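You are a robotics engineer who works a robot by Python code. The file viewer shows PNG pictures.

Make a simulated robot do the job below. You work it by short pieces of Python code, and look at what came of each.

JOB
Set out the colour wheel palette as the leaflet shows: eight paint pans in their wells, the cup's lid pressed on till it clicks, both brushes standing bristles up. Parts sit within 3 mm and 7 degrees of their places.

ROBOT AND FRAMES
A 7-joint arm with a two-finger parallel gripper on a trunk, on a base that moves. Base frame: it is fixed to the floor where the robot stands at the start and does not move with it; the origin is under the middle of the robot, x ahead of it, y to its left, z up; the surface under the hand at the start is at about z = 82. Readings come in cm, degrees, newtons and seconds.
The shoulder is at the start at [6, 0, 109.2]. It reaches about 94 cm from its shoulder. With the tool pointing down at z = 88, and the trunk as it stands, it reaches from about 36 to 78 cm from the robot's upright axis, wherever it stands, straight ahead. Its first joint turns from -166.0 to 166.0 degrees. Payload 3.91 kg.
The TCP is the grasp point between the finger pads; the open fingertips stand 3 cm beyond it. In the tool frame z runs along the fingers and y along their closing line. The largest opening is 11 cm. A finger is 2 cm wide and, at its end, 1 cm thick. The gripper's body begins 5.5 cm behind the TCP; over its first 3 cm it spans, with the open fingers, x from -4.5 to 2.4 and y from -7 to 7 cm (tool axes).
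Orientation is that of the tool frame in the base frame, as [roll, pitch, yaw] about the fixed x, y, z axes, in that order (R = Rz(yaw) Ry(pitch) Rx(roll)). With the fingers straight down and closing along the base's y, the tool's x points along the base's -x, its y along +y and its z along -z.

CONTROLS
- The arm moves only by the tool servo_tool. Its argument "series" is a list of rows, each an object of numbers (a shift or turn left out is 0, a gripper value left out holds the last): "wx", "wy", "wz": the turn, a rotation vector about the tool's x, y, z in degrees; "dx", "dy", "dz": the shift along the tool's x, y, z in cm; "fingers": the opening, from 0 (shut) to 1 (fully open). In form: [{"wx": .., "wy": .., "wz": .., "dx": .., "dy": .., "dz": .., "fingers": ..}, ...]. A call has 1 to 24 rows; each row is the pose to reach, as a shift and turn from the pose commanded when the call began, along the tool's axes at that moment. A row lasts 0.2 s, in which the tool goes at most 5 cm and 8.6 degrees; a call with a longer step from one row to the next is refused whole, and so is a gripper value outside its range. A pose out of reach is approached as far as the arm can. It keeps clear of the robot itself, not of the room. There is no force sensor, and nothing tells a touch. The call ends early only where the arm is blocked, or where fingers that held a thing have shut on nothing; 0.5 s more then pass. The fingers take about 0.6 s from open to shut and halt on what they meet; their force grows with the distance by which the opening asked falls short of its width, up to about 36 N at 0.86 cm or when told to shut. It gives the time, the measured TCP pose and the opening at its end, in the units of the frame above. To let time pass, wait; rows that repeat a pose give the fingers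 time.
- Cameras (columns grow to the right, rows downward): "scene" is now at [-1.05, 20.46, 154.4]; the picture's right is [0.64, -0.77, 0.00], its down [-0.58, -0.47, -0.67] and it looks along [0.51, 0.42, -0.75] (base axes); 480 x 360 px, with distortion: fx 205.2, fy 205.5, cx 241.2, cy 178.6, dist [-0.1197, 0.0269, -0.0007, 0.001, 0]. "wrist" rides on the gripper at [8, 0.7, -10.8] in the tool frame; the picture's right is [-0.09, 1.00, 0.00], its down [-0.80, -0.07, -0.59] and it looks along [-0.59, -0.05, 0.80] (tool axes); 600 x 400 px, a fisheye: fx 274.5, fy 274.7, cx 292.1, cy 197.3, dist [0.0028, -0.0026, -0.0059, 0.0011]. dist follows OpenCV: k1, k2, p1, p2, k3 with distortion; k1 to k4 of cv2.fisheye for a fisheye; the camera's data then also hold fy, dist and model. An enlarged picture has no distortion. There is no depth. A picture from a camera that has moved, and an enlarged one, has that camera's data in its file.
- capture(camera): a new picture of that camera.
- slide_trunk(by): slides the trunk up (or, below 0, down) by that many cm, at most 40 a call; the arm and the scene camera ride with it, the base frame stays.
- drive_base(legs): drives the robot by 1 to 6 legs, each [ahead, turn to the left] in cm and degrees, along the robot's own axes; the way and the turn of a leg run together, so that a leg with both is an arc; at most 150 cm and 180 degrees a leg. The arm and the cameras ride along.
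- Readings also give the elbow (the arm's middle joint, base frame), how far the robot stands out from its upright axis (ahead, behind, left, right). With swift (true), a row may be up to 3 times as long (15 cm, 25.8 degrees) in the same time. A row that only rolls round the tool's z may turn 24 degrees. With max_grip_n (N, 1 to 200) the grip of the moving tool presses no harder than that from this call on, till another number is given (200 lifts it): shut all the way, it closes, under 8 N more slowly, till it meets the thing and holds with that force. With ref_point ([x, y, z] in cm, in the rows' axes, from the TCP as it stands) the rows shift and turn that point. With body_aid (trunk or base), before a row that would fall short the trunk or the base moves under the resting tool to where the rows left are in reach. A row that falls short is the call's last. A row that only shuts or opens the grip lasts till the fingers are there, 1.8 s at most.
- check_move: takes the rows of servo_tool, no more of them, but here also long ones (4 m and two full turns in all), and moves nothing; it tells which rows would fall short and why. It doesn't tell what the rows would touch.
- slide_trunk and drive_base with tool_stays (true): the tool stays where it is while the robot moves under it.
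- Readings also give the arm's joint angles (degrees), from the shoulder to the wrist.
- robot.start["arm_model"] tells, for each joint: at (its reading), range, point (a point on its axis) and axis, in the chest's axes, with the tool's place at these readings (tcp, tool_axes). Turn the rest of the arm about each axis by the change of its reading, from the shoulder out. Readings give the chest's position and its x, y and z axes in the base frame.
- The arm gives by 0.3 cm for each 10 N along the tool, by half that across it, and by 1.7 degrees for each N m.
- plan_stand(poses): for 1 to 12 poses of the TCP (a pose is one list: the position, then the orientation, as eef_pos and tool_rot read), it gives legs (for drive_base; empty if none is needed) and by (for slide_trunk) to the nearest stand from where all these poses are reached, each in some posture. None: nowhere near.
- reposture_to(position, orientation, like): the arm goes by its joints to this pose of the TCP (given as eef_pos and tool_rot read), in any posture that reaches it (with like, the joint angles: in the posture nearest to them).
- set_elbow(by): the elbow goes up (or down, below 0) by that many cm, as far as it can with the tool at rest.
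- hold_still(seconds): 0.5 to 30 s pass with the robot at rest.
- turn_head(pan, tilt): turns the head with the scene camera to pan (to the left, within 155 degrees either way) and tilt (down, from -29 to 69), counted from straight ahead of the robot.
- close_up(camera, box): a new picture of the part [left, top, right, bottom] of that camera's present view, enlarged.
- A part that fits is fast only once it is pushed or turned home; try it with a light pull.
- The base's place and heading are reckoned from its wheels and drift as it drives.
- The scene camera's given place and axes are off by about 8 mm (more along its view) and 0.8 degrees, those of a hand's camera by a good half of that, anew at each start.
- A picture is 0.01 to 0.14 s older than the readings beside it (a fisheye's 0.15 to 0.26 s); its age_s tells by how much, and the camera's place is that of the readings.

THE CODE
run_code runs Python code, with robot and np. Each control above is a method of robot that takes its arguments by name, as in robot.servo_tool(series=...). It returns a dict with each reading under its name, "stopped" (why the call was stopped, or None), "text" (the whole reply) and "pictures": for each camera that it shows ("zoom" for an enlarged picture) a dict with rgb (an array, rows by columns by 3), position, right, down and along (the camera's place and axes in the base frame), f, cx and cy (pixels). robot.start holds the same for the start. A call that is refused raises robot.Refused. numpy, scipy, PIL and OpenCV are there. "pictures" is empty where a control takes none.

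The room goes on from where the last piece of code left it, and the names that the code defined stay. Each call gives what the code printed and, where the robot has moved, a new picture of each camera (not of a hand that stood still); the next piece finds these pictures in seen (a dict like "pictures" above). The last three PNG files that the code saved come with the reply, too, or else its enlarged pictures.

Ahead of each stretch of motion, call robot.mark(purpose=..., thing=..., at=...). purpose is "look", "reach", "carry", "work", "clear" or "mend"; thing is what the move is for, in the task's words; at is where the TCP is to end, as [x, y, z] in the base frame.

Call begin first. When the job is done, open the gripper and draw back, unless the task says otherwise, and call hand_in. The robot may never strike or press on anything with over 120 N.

Request:
begin()

```text
The code runs in /workdir/runs/start0.
clock: 0.0
eef_pos: [48.06, -1.96, 112.49]
tool_rot: [-180.0, 0.0, 180.0]
grip_width: 11.01
joint angles: [-32.4, 10.9, -39.5, 109.4, 7.8, 62.4, -10.3]
elbow: [15.91, 3.21, 146.07]
trunk travel left (down, up): [-53.7, 7.3]
robot x, y, heading: [-0.03, -0.46, -0.1]
stands out: [52.9, 25.0, 28.2, 25.8]
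chest position: [0.05, -0.05, 109.19]
chest axes: [[1.0, 0.0, 0.0], [0.0, 1.0, -0.0001], [0.0, 0.0001, 1.0]]
head pan, tilt: [39.5, 48.3]
at 0 s; pictures: scene, wrist
```

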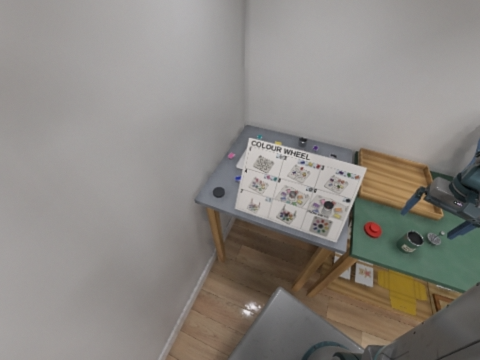

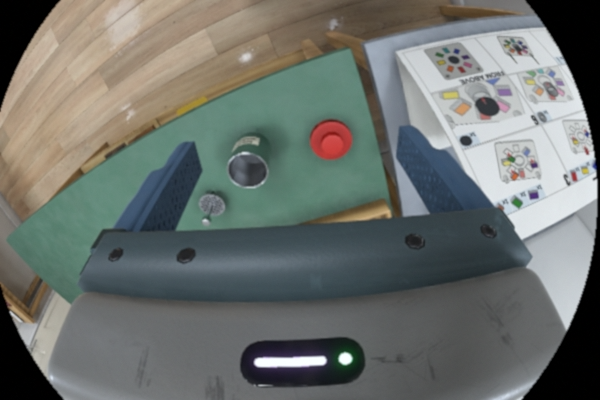

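```python
from PIL import Image
import cv2
print(robot.start.keys())
print(robot.start['arm_model'])
r=robot.close_up(camera='scene',box=[220,125,380,245])
p=r['pictures']['zoom'];print({k:(v if k!='rgb' else v.shape) for k,v in p.items()})
print(r['text'])
```

```text
dict_keys(['stopped', 'text', 'clock', 'eef_pos', 'tool_rot', 'grip_width', 'joint angles', 'elbow', 'trunk travel left (down, up)', 'robot x, y, heading', 'stands out', 'chest position', 'chest axes', 'head pan, tilt', 'pictures', 'arm_model'])
{'at': [-32.37, 10.85, -39.54, 109.41, 7.77, 62.4, -10.26], 'range': [[-164.0, 164.0], [-84.0, 118.0], [-147.0, 147.0], [2.0, 147.0], [-164.0, 164.0], [-115.0, 115.0], [-172.0, 172.0]], 'point': [[6.0, -0.01, -15.99], [6.0, -0.01, 0.01], [7.81, 1.14, 11.2], [15.74, 3.32, 36.78], [27.31, 1.74, 34.91], [48.06, -2.02, 23.88], [48.06, -2.02, 16.88]], 'axis': [[0.0, 0.0001, -1.0], [-0.5355, 0.8446, 0.0001], [0.159, 0.1007, 0.9821], [0.1151, 0.9861, -0.1198], [0.872, -0.158, -0.4633], [0.1783, 0.984, 0.0], [0.0, 0.0, -1.0]], 'slides': [False, False, False, False, False, False, False], 'tcp': [48.06, -2.02, 3.38], 'tool_axes': [[-1.0, 0.0002, 0.0], [0.0002, 1.0, 0.0], [0.0, 0.0, -1.0]]}
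{'position': array([ -1.05,  20.46, 154.4 ]), 'right': array([ 0.6358, -0.7719,  0.    ]), 'down': array([-0.576 , -0.4745, -0.6657]), 'along': array([ 0.5139,  0.4232, -0.7462]), 'f': 575.4, 'cx': 62.1, 'cy': 159.3, 'age_s': 0.033, 'rgb': (358, 480, 3)}
2.80 times; it has an f, cx and cy of its own
at 0 s; pictures: 002_zoom.png
```

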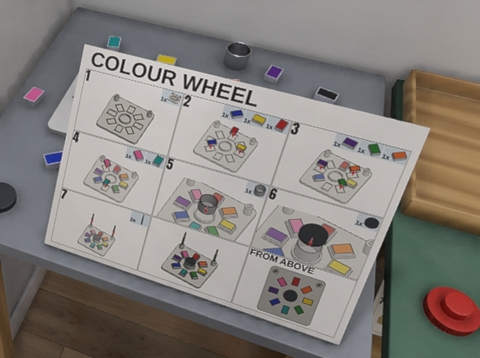

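```python
def zoom(box,cam='scene',name=None,scale=2):
    r=robot.close_up(camera=cam,box=box);p=r['pictures']['zoom']
    if name:
        im=Image.fromarray(p['rgb']);im=im.resize((im.width*scale,im.height*scale),Image.LANCZOS);im.save(name)
    return p
z=zoom([245,140,325,200],name='a.png')
z=zoom([295,155,375,215],name='b.png')
z=zoom([272,185,352,245],name='c.png')
```

```text
at 0 s; pictures: a.png, b.png, c.png
```

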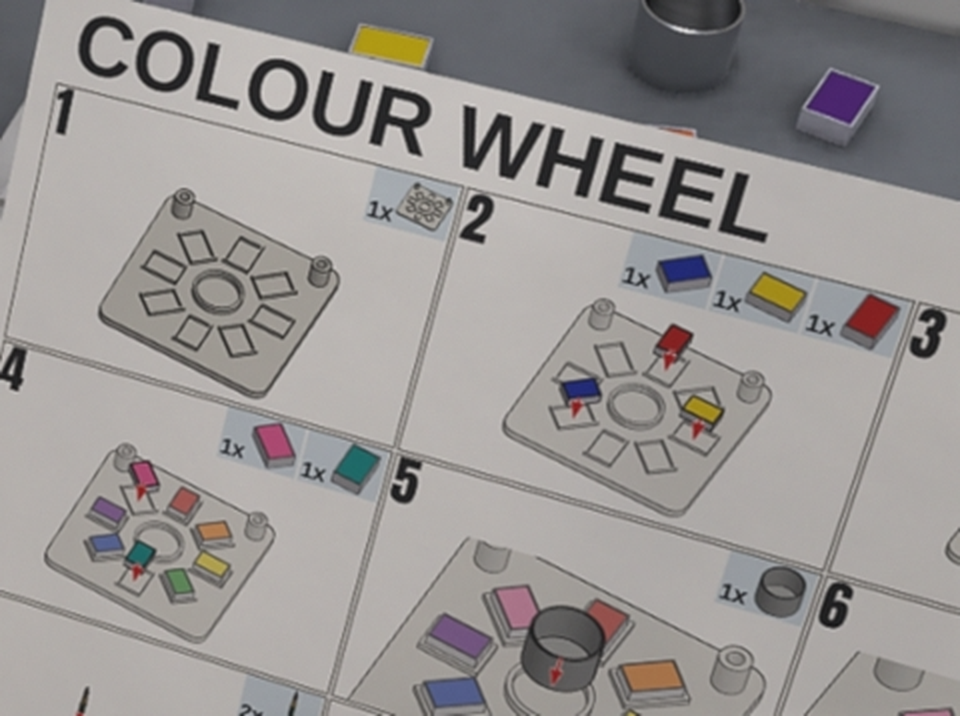

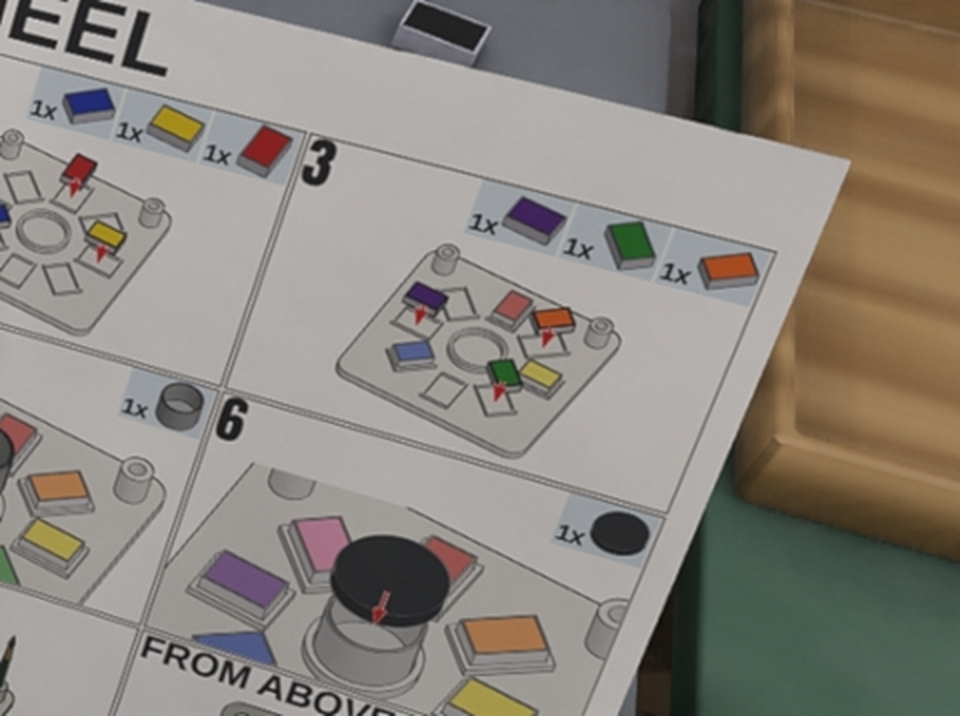

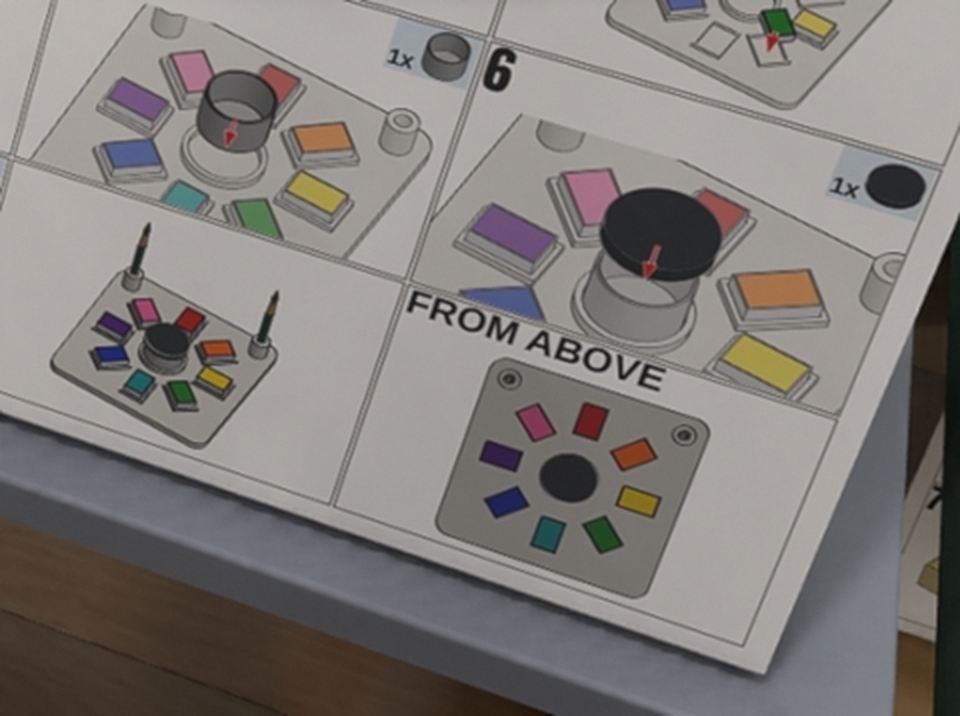

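```python
z=zoom([228,180,308,240],name='a.png')
z=zoom([190,115,290,215],name='b.png')
z=zoom([380,10,600,240],cam='wrist',name='c.png')
```

```text
at 0 s; pictures: a.png, b.png, c.png
```

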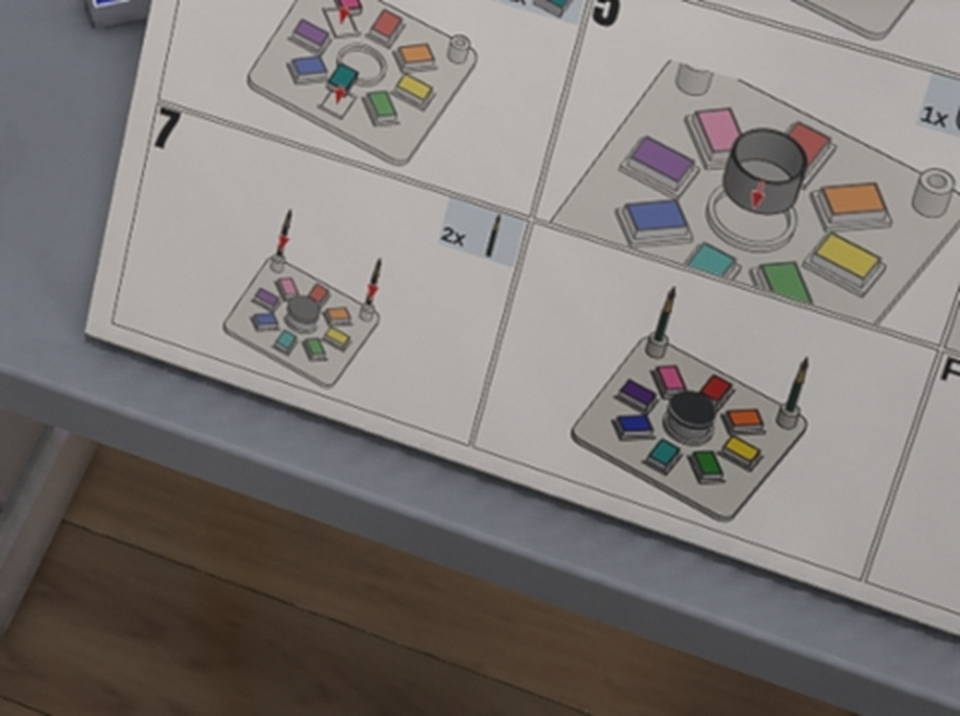

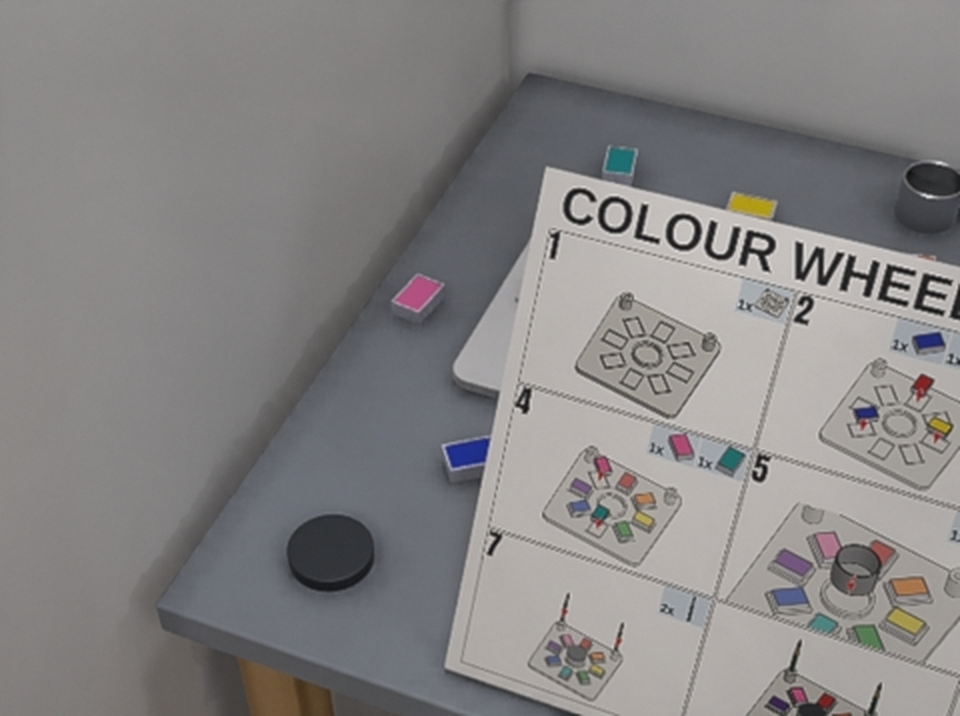

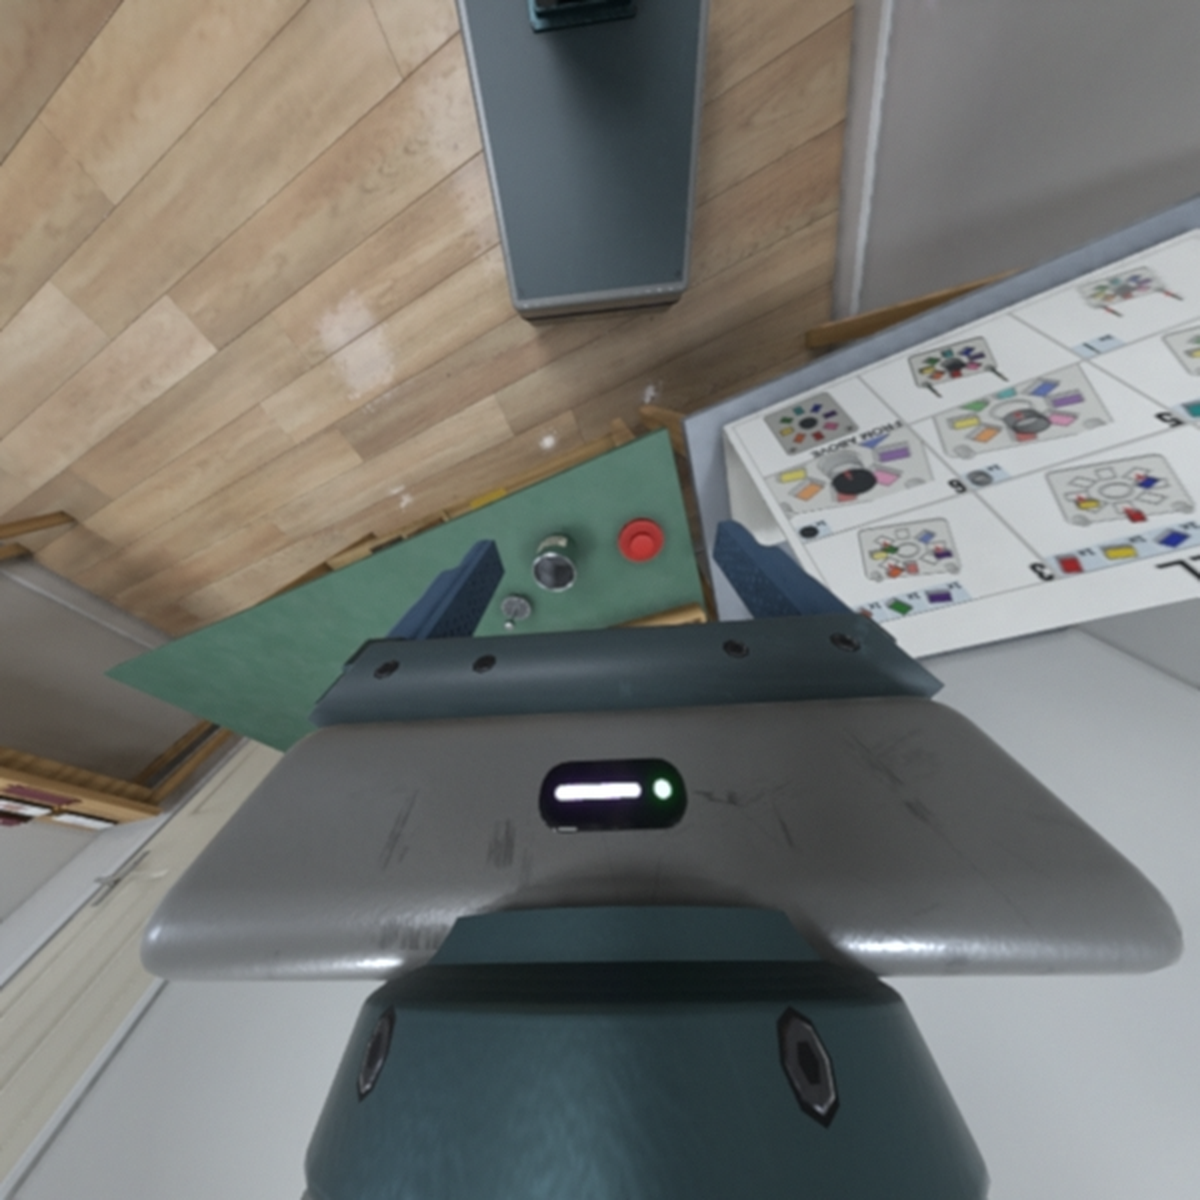

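```python
print({k:(v if k!='rgb' else v.shape) for k,v in z.items()})
S0=robot.start['pictures']['scene'];W0=robot.start['pictures']['wrist']
for p in (S0,W0): print({k:(v if k!='rgb' else v.shape) for k,v in p.items()})
def Rcam(p): return np.array([p['right'],p['down'],p['along']]).T
def ray(p,uv):
    uv=np.atleast_2d(np.array(uv,float))
    f=p['f'];fy=p.get('fy',f)
    K=np.array([[f,0,p['cx']],[0,fy,p['cy']],[0,0,1]])
    if p.get('dist') is not None:
        d=np.array(p['dist'],float)
        if len(d)==4: xy=cv2.fisheye.undistortPoints(uv[:,None,:],K,d)[:,0]
        else: xy=cv2.undistortPointsIter(uv[:,None,:],K,d,None,None,(3,100,1e-9))[:,0]
    else: xy=(uv-[p['cx'],p['cy']])/[f,fy]
    d=np.c_[xy,np.ones(len(xy))]@Rcam(p).T
    return d/np.linalg.norm(d,axis=1)[:,None]
def onz(p,uv,z):
    d=ray(p,uv);o=np.array(p['position'])
    P=o+d*((z-o[2])/d[:,2])[:,None]
    return P[0] if np.ndim(uv)==1 else P
def proj(p,P):
    P1=np.atleast_2d(np.array(P,float))
    c=(P1-p['position'])@Rcam(p)
    f=p['f'];fy=p.get('fy',f)
    K=np.array([[f,0,p['cx']],[0,fy,p['cy']],[0,0,1]])
    if p.get('dist') is not None:
        d=np.array(p['dist'],float)
        if len(d)==4: uv=cv2.fisheye.projectPoints(c[:,None,:],np.zeros(3),np.zeros(3),K,d)[0][:,0]
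        else: uv=cv2.projectPoints(c,np.zeros(3),np.zeros(3),K,d)[0][:,0]
    else: uv=c[:,:2]/c[:,2:]*[f,fy]+[p['cx'],p['cy']]
    return uv[0] if np.ndim(P)==1 else uv
def tri(obs):
    A=np.zeros((3,3));b=np.zeros(3)
    for p,uv in obs:
        d=ray(p,uv)[0];M=np.eye(3)-np.outer(d,d);A+=M;b+=M@np.array(p['position'])
    X=np.linalg.solve(A,b)
    res=[np.linalg.norm(np.cross(X-p['position'],ray(p,uv)[0])) for p,uv in obs]
    return X,np.array(res)
np.set_printoptions(precision=2,suppress=True,linewidth=150)
print('leaflet lower right',tri([(S0,[336,241]),(W0,[396,52])]))
print('red lid',tri([(S0,[373,229]),(W0,[332,141])]))
print('green corner',tri([(S0,[351,254]),(W0,[352,48])]))
print('grey corner',tri([(S0,[346,250]),(W0,[365,42])]))
for n,uv in dict(gl=[196,200],gfar=[245,125],gr=[346,250],gfr=[355,150],lid=[219,192],cup=[303,141],ll=[235,208],lr=[336,241]).items(): print(n,onz(S0,uv,80))
for n,uv in dict(w1=[163,359],w2=[217,256],b1=[279,289],b2=[228,359]).items(): print(n,onz(S0,uv,0))
```

```text
{'position': array([ 39.96,  -1.39, 123.44]), 'right': array([ 8.91e-02,  9.96e-01, -7.00e-04]), 'down': array([ 0.8019, -0.0714,  0.5932]), 'along': array([ 0.5907, -0.0534, -0.8051]), 'f': 139.9, 'cx': 299.8, 'cy': 299.8, 'age_s': 0.202, 'rgb': (600, 600, 3)}
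{'position': array([ -1.05,  20.46, 154.4 ]), 'right': array([ 0.6358, -0.7719,  0.    ]), 'down': array([-0.576 , -0.4745, -0.6657]), 'along': array([ 0.5139,  0.4232, -0.7462]), 'f': 205.2, 'cx': 241.2, 'cy': 178.6, 'fy': 205.5, 'dist': array([-0.1197,  0.0269, -0.0007,  0.001 ,  0.    ]), 'model': 'radial', 'age_s': 0.033, 'rgb': (360, 480, 3)}
{'position': array([ 39.96,  -1.39, 123.44]), 'right': array([ 8.91e-02,  9.96e-01, -7.00e-04]), 'down': array([ 0.8019, -0.0714,  0.5932]), 'along': array([ 0.5907, -0.0534, -0.8051]), 'f': 274.5, 'cx': 292.1, 'cy': 197.3, 'fy': 274.7, 'dist': array([ 0.0028, -0.0026, -0.0059,  0.0011]), 'model': 'fisheye', 'age_s': 0.202, 'rgb': (400, 600, 3)}
leaflet lower right (array([44.68, 13.15, 85.11]), array([0.51, 0.51]))
red lid (array([58.09,  3.4 , 85.59]), array([0.46, 0.46]))
green corner (array([44.09,  6.72, 84.33]), array([0.24, 0.24]))
grey corner (array([43.38,  8.67, 85.45]), array([0.66, 0.66]))
gl [27.42 70.13 80.  ]
gfar [87.14 89.95 80.  ]
gr [47.41  8.28 80.  ]
gfr [109.17  25.86  80.  ]
lid [37.32 65.29 80.  ]
cup [96.3  53.38 80.  ]
ll [35.36 53.92 80.  ]
lr [48.51 12.99 80.  ]
w1 [-36.6   52.16   0.  ]
w2 [32.23 71.9   0.  ]
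b1 [42.21 21.86  0.  ]
b2 [-10.81  22.73   0.  ]
at 0 s; pictures: none, as the robot has not moved
```

```python
WZ0=z
print('base FL',tri([(S0,[279,288]),(WZ0,[343,144])]))
zb=tri([(S0,[279,288]),(WZ0,[343,144])])[0][2]
print('base FR',onz(WZ0,[256,153],zb))
print('leg FL foot',onz(WZ0,[404,169],0),onz(S0,[221,262],0))
print('leg FR foot',onz(WZ0,[321,207],0),onz(S0,[296,291],0))
print('wall',onz(WZ0,[419,160],0),onz(WZ0,[427,5],0))
Z1=zoom([220,125,380,245],name='a.png')
Z2=zoom([190,200,400,358],name='b.png')
Z3=zoom([380,30,480,160],cam='wrist',name='c.png');print(Z3['f'],Z3['rgb'].shape)
```

```text
base FL (array([27.33, 18.65, 49.11]), array([3.35, 3.35]))
base FR [ 25.45 -16.51  49.11]
leg FL foot [31.55 67.14  0.  ] [30.78 66.38  0.  ]
leg FR foot [47.4  13.53  0.  ] [48.45 11.71  0.  ]
wall [28.07 75.1   0.  ] [-21.17  58.82   0.  ]
823.5 (600, 600, 3)
at 0 s; pictures: a.png, b.png, c.png
```

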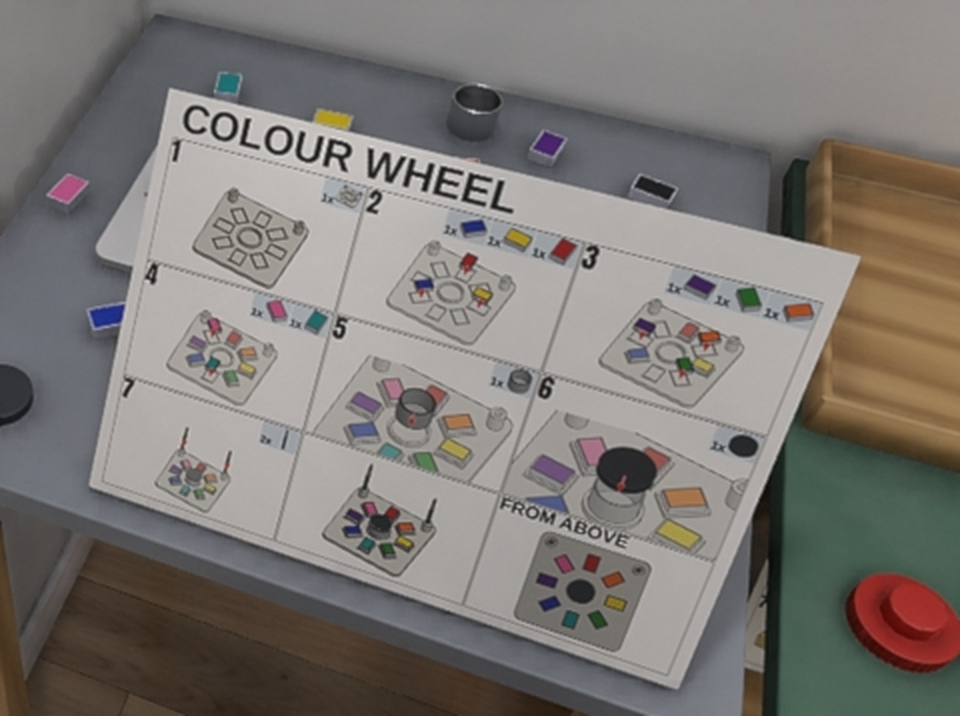

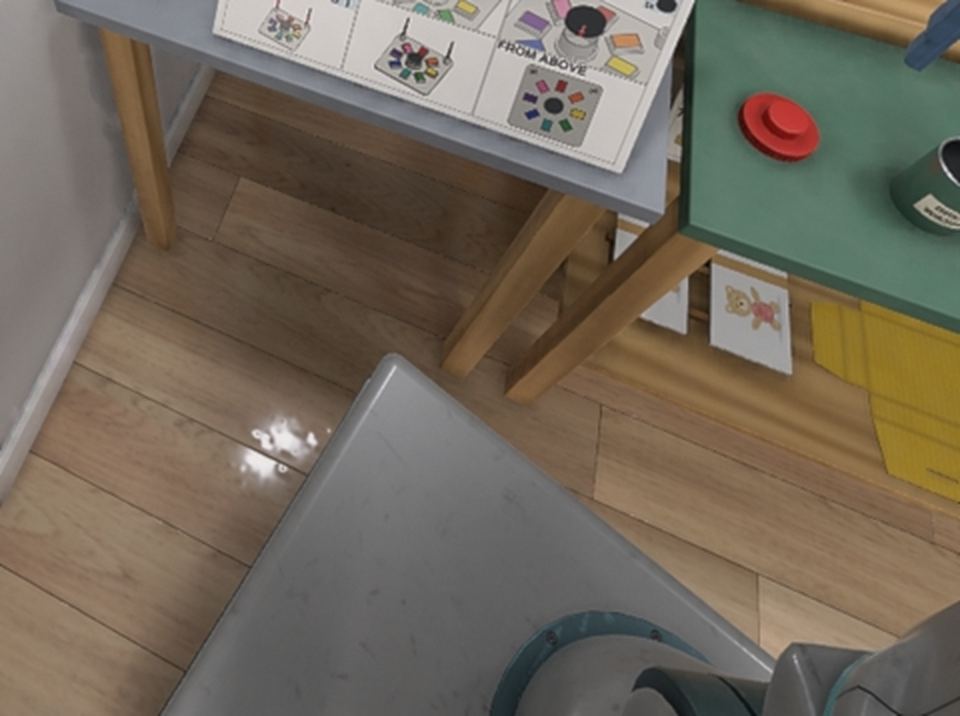

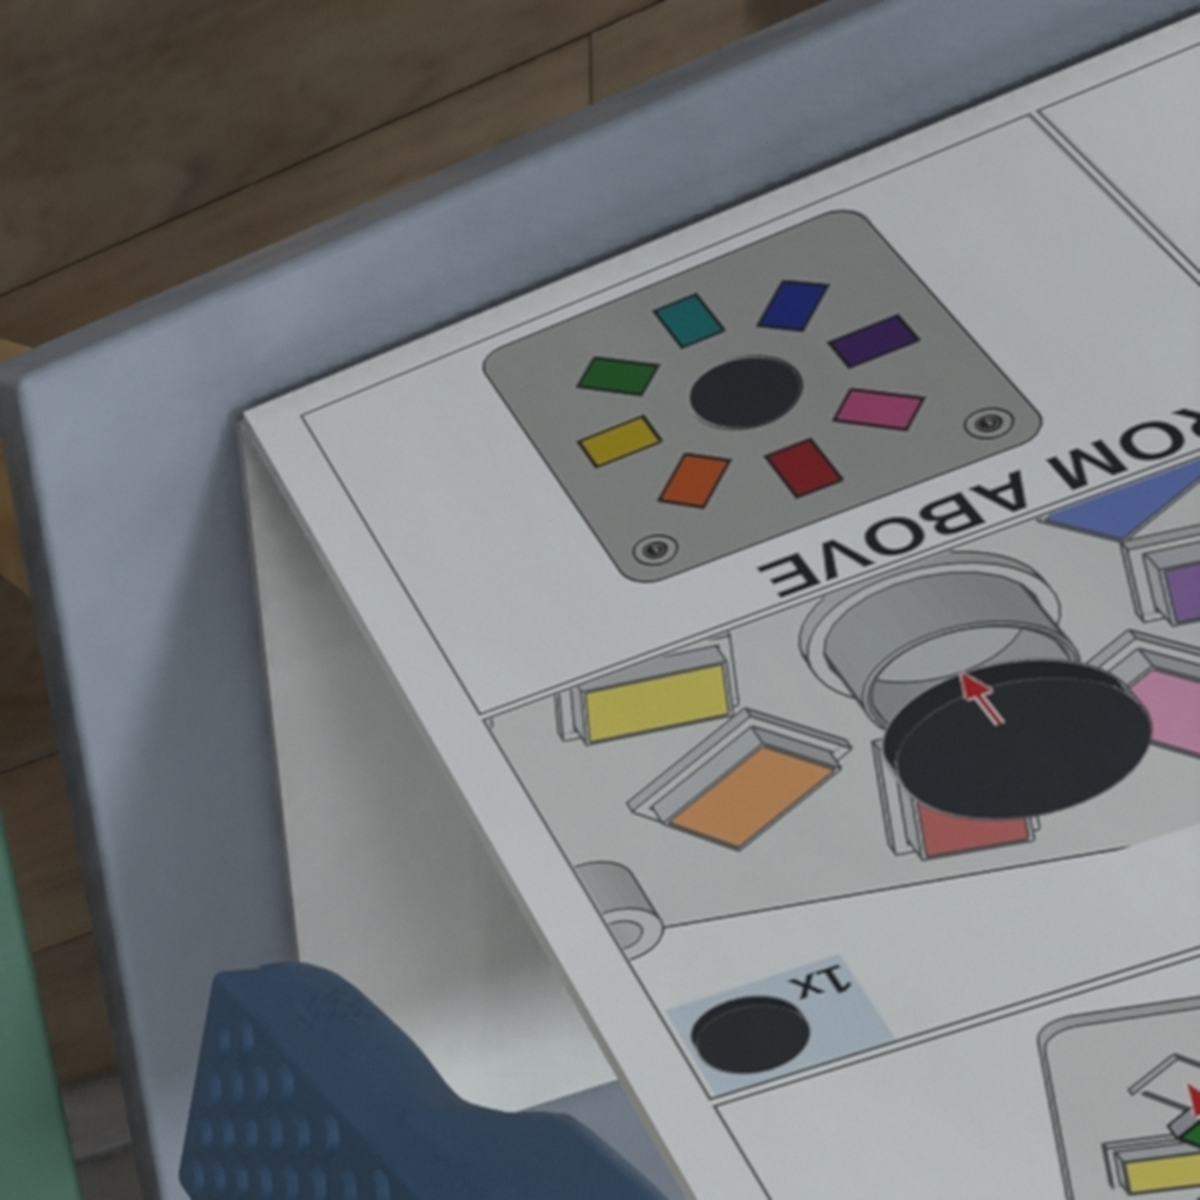

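```python
from scipy.optimize import least_squares
print('base corners',onz(WZ0,[343,144],5),onz(WZ0,[256,153],5))
X,res=tri([(Z1,[339,344]),(Z3,[122,206])]);print('leaflet BR',X,res)
print('table FR',tri([(Z2,[332,107]),(Z3,[10,190])]))
uvs=np.array([[90,487],[679,688],[860,256],[169,88]])/2
for zt in (82,84):
  def corners(q):
    x,y,h,w,L,t=q;u=np.array([np.cos(h),np.sin(h),0]);v=np.array([-np.sin(h),np.cos(h),0]);up=u*np.cos(t)+np.array([0,0,np.sin(t)])
    B=np.array([x,y,zt+.3]);return np.array([B+v*w,B,B+up*L,B+v*w+up*L])
  s=least_squares(lambda q:(proj(Z1,corners(q))-uvs).ravel(),[45,13,.3,40,30,.9]);print(zt,s.x,np.degrees(s.x[[2,5]]),s.fun,'\n',corners(s.x))
  for n,uv in dict(farL=[157,15],farR=[770,154],teal=[228,84],yel=[333,120],purple=[548,143],black=[654,186],pink=[68,188],blue=[108,317],cup=[474,122]).items(): print(n,onz(Z1,np.array(uv)/2,zt+(0 if n[:3] in('far','cup') else 1.2)))
  print('FL',onz(S0,[196,200],zt),'FR',onz(Z2,[332,107],zt))
```

```text
base corners [17.76 25.57  5.  ] [ 16.84 -25.48   5.  ]
leaflet BR [44.54 12.95 85.04] [0.36 0.36]
table FR (array([43.59,  8.55, 84.55]), array([0.31, 0.31]))
82 [46.7  12.91  0.31 41.79 29.86  1.04] [17.73 59.46] [-0.58  0.11 -0.28 -0.33  0.34 -0.06  0.4   0.3 ] 
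 [[ 33.97  52.71  82.3 ]
 [ 46.7   12.91  82.3 ]
 [ 61.15  17.53 108.02]
 [ 48.43  57.33 108.02]]
farL [85.74 87.25 82.  ]
farR [104.95  26.9   82.  ]
teal [79.27 72.98 83.2 ]
yel [81.13 61.63 83.2 ]
purple [91.28 43.8  83.2 ]
black [91.79 33.49 83.2 ]
pink [57.15 75.11 83.2 ]
blue [47.27 61.99 83.2 ]
cup [91.16 51.33 82.  ]
FL [26.65 68.79 82.  ] FR [45.46  8.34 82.  ]
84 [45.38 13.12  0.31 40.63 29.03  1.04] [17.73 59.46] [-0.58  0.11 -0.28 -0.33  0.34 -0.06  0.4   0.3 ] 
 [[ 33.    51.82  84.3 ]
 [ 45.38  13.12  84.3 ]
 [ 59.43  17.61 109.3 ]
 [ 47.06  56.31 109.3 ]]
farL [83.34 85.41 84.  ]
farR [102.02  26.72  84.  ]
teal [77.01 71.5  85.2 ]
yel [78.82 60.47 85.2 ]
purple [88.69 43.15 85.2 ]
black [89.18 33.12 85.2 ]
pink [55.52 73.57 85.2 ]
blue [45.91 60.83 85.2 ]
cup [88.62 50.47 84.  ]
FL [25.89 67.46 84.  ] FR [44.17  8.68 84.  ]
at 0 s; pictures: none, as the robot has not moved
```

```python
H=np.radians(17.7);U=np.array([np.cos(H),np.sin(H),0]);V=np.array([-np.sin(H),np.cos(H),0])
def uvz(P): P=np.array(P,float);return np.stack([P@U,P@V,P[...,2]],-1)
def xyz(u,v,z): return U*u+V*v+np.array([0,0,z])
def simlegs(x,y,h,legs):
    h=np.radians(h)
    for L,t in legs:
        t=np.radians(t)
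        for i in range(100): h+=t/200;x+=L/100*np.cos(h);y+=L/100*np.sin(h);h+=t/200
    return x,y,np.degrees(h)
legs=[[-20,0],[0,69.8],[47.2,-52]]
x,y,h=simlegs(-.03,-.46,-.1,legs);print(uvz([x,y,0]),h)
end=np.array([x,y,0])+xyz(48,-1.5,119.7)
robot.mark(purpose='reach',thing='paint pans on the grey table',at=end.tolist())
r=robot.slide_trunk(by=7.2);print(r['text'])
r=robot.drive_base(legs=legs);print(r['text'])
robot.mark(purpose='look',thing='palette and paint pans',at=list(r['eef_pos']))
r=robot.turn_head(pan=-12,tilt=55);print(r['text'])
```

```text
[21.77 25.67  0.  ] 17.700000000000074
clock: 1.4
eef_pos: [48.06, -2.01, 119.64]
tool_rot: [-180.0, 0.0, 180.0]
grip_width: 11.01
joint angles: [-32.3, 10.9, -39.5, 109.4, 7.8, 62.4, -10.2]
elbow: [16.05, 3.25, 153.19]
trunk travel left (down, up): [-60.9, 0.1]
robot x, y, heading: [-0.03, -0.46, -0.1]
stands out: [52.9, 25.0, 28.2, 25.8]
chest position: [-0.04, -0.02, 116.39]
chest axes: [[1.0, 0.0, 0.0], [0.0, 1.0, -0.0001], [0.0, 0.0001, 1.0]]
head pan, tilt: [39.5, 48.3]
clock: 9.1
eef_pos: [60.81, 43.18, 119.79]
tool_rot: [-180.0, 0.0, -163.2]
grip_width: 11.01
joint angles: [-32.3, 10.8, -39.4, 109.3, 7.7, 62.5, -10.2]
elbow: [28.25, 39.02, 153.2]
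trunk travel left (down, up): [-60.9, 0.1]
robot x, y, heading: [14.18, 30.98, 16.7]
stands out: [52.9, 25.0, 28.2, 25.8]
chest position: [14.38, 31.12, 116.35]
chest axes: [[0.9571, 0.2898, -0.0001], [-0.2898, 0.9571, -0.0001], [0.0, 0.0001, 1.0]]
head pan, tilt: [39.5, 48.3]
clock: 10.7
eef_pos: [60.81, 43.18, 119.79]
tool_rot: [-180.0, 0.0, -163.2]
grip_width: 11.01
joint angles: [-32.3, 10.8, -39.4, 109.3, 7.7, 62.5, -10.2]
elbow: [28.25, 39.02, 153.2]
trunk travel left (down, up): [-60.9, 0.1]
robot x, y, heading: [14.18, 30.98, 16.7]
stands out: [52.9, 25.0, 25.8, 25.8]
chest position: [14.38, 31.12, 116.35]
chest axes: [[0.9571, 0.2897, 0.0], [-0.2897, 0.9571, -0.0001], [0.0, 0.0001, 1.0]]
head pan, tilt: [-12.1, 55.0]
at 11 s; pictures: scene, wrist
```

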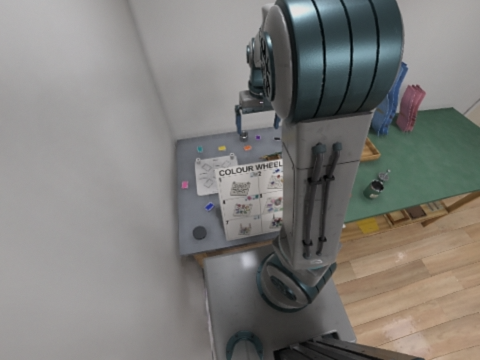

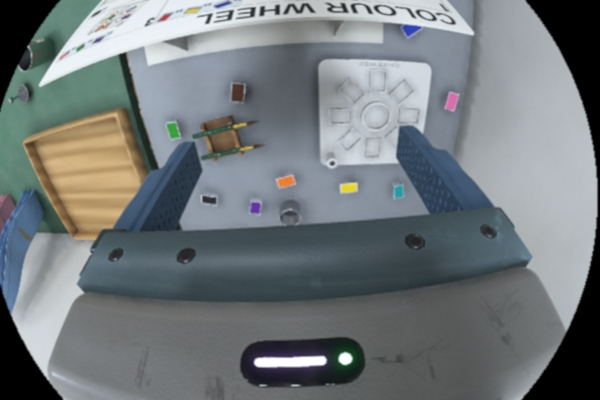

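```python
S1=seen['scene'];W1=seen['wrist'];print(S1['position'],W1['position'])
W1a=zoom([300,20,480,210],cam='wrist',name='a.png')
W1b=zoom([140,50,320,230],cam='wrist',name='b.png')
S1a=zoom([170,125,290,215],name='c.png')
```

```text
[ 10.41  43.93 160.59] [ 52.97  41.36 130.69]
at 11 s; pictures: a.png, b.png, c.png
```

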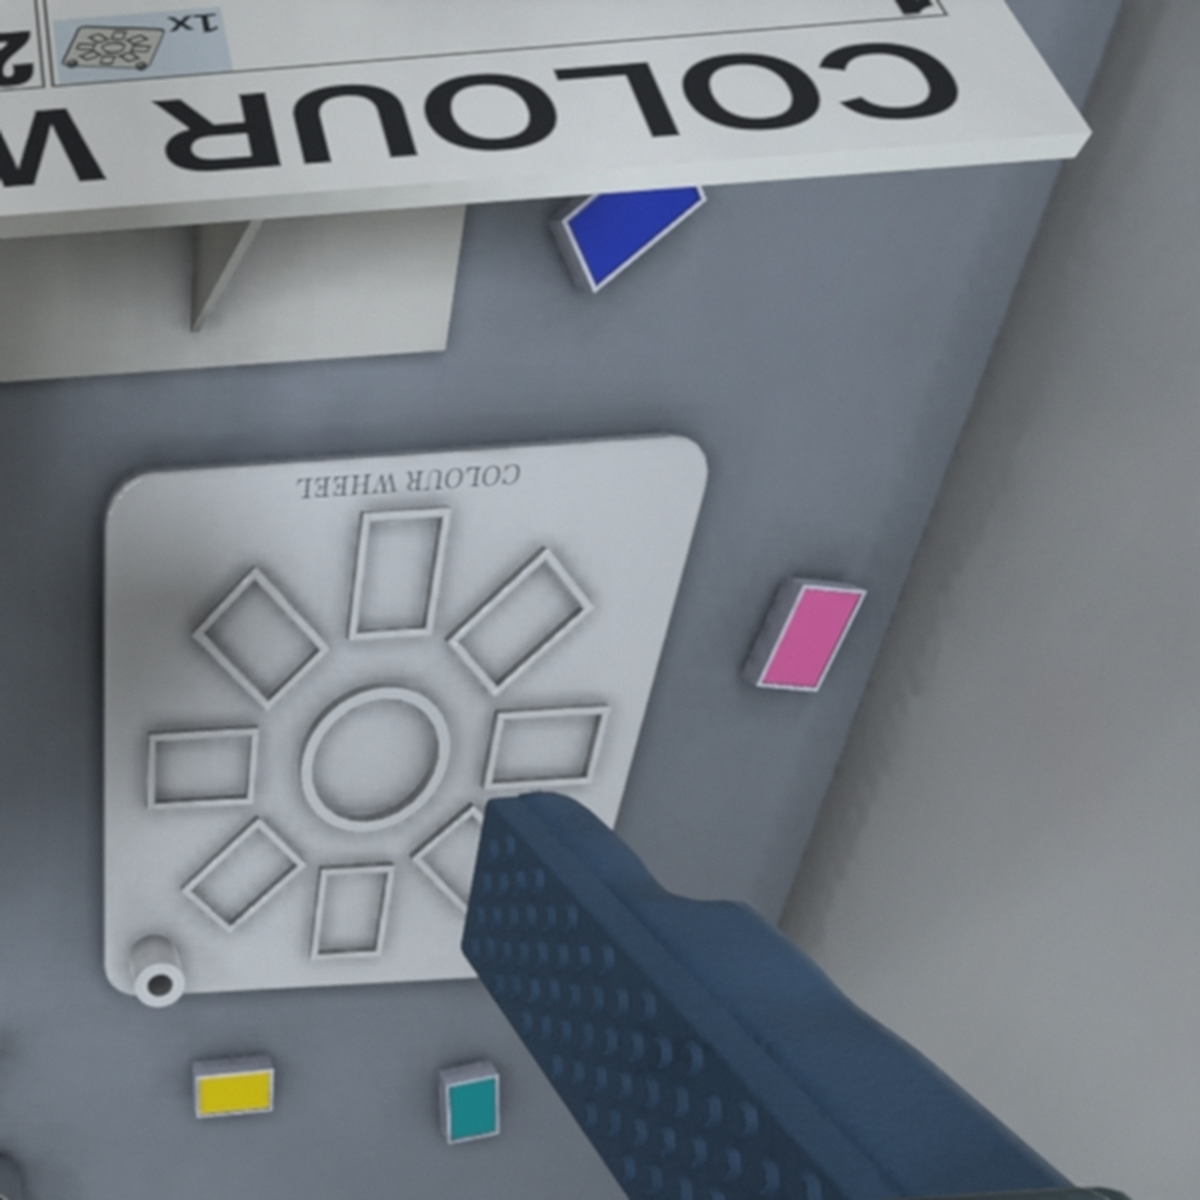

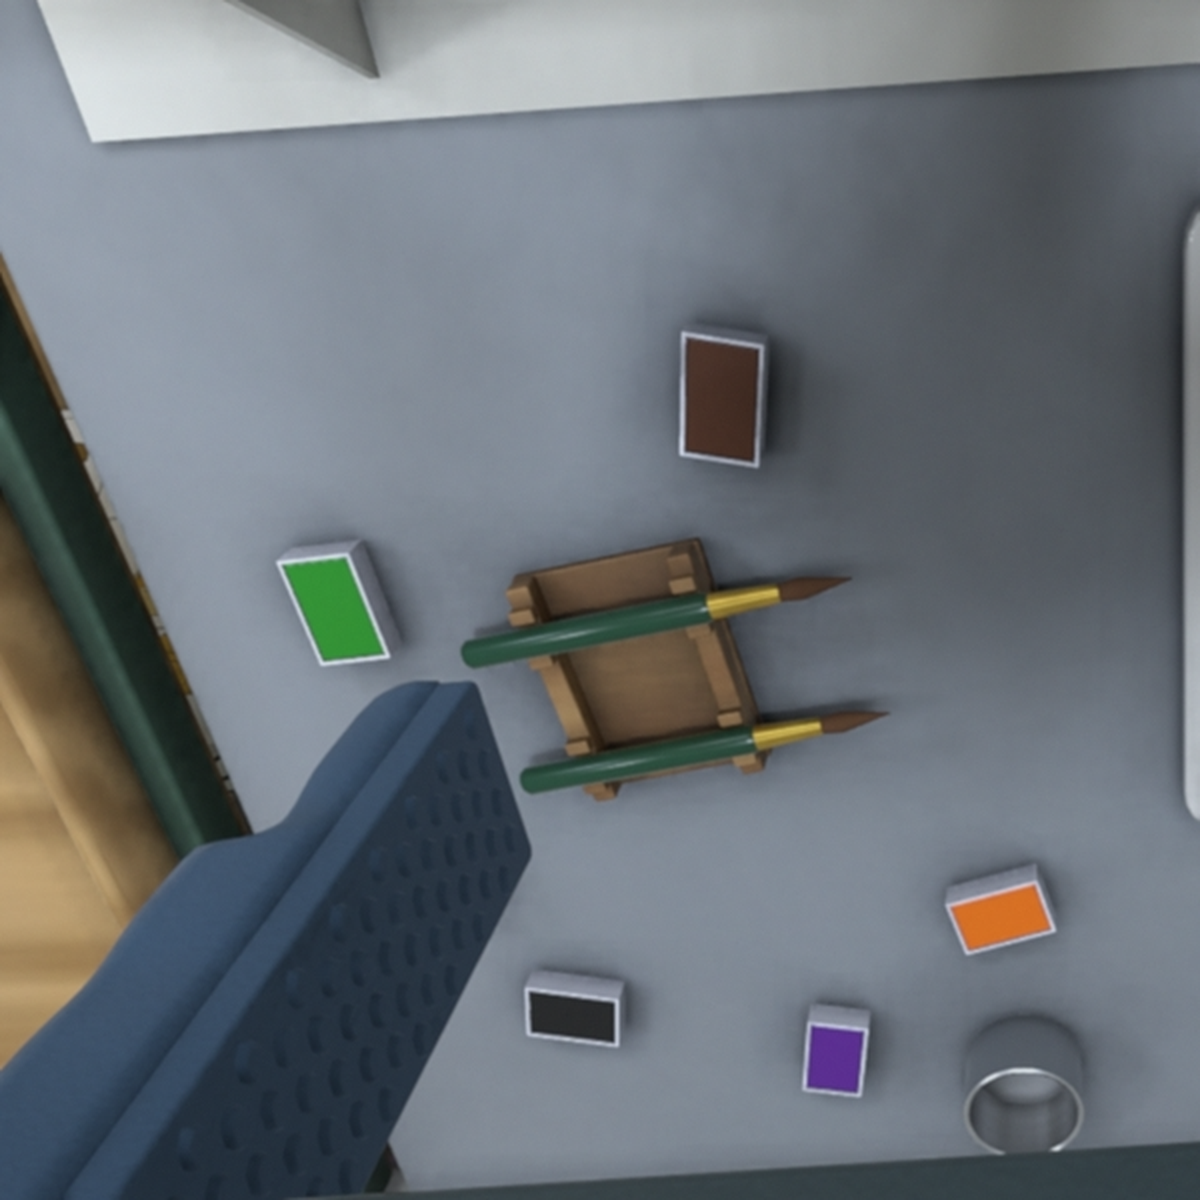

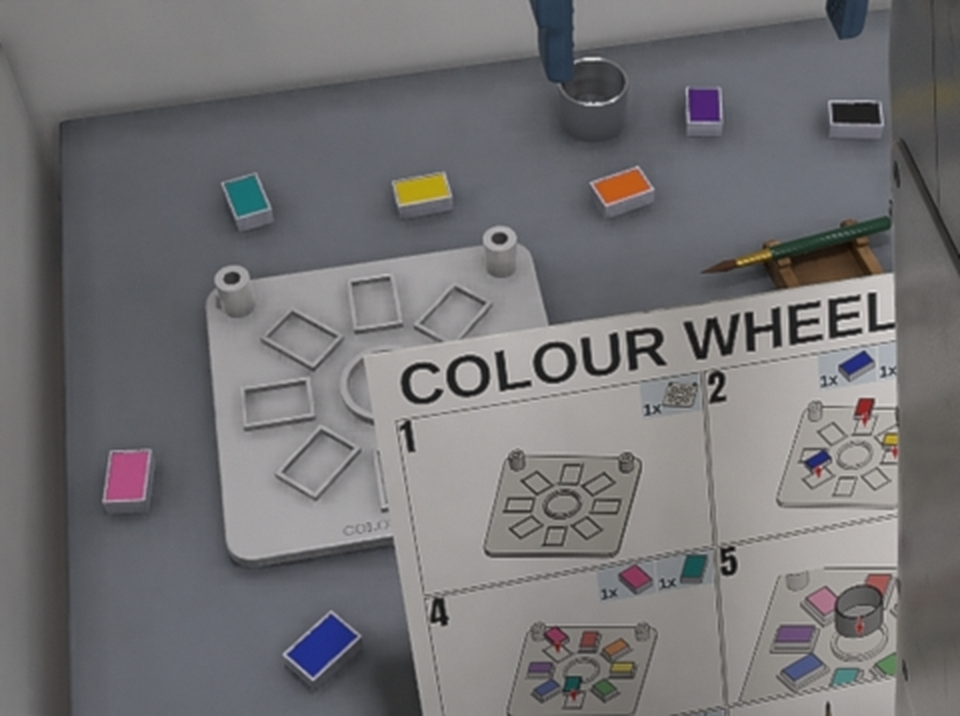

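```python
S1b=zoom([170,180,290,270],name='a.png')
S1c=zoom([330,90,480,230],name='b.png')
W1c=zoom([380,10,600,240],cam='wrist',name='c.png')
```

```text
at 11 s; pictures: a.png, b.png, c.png
```

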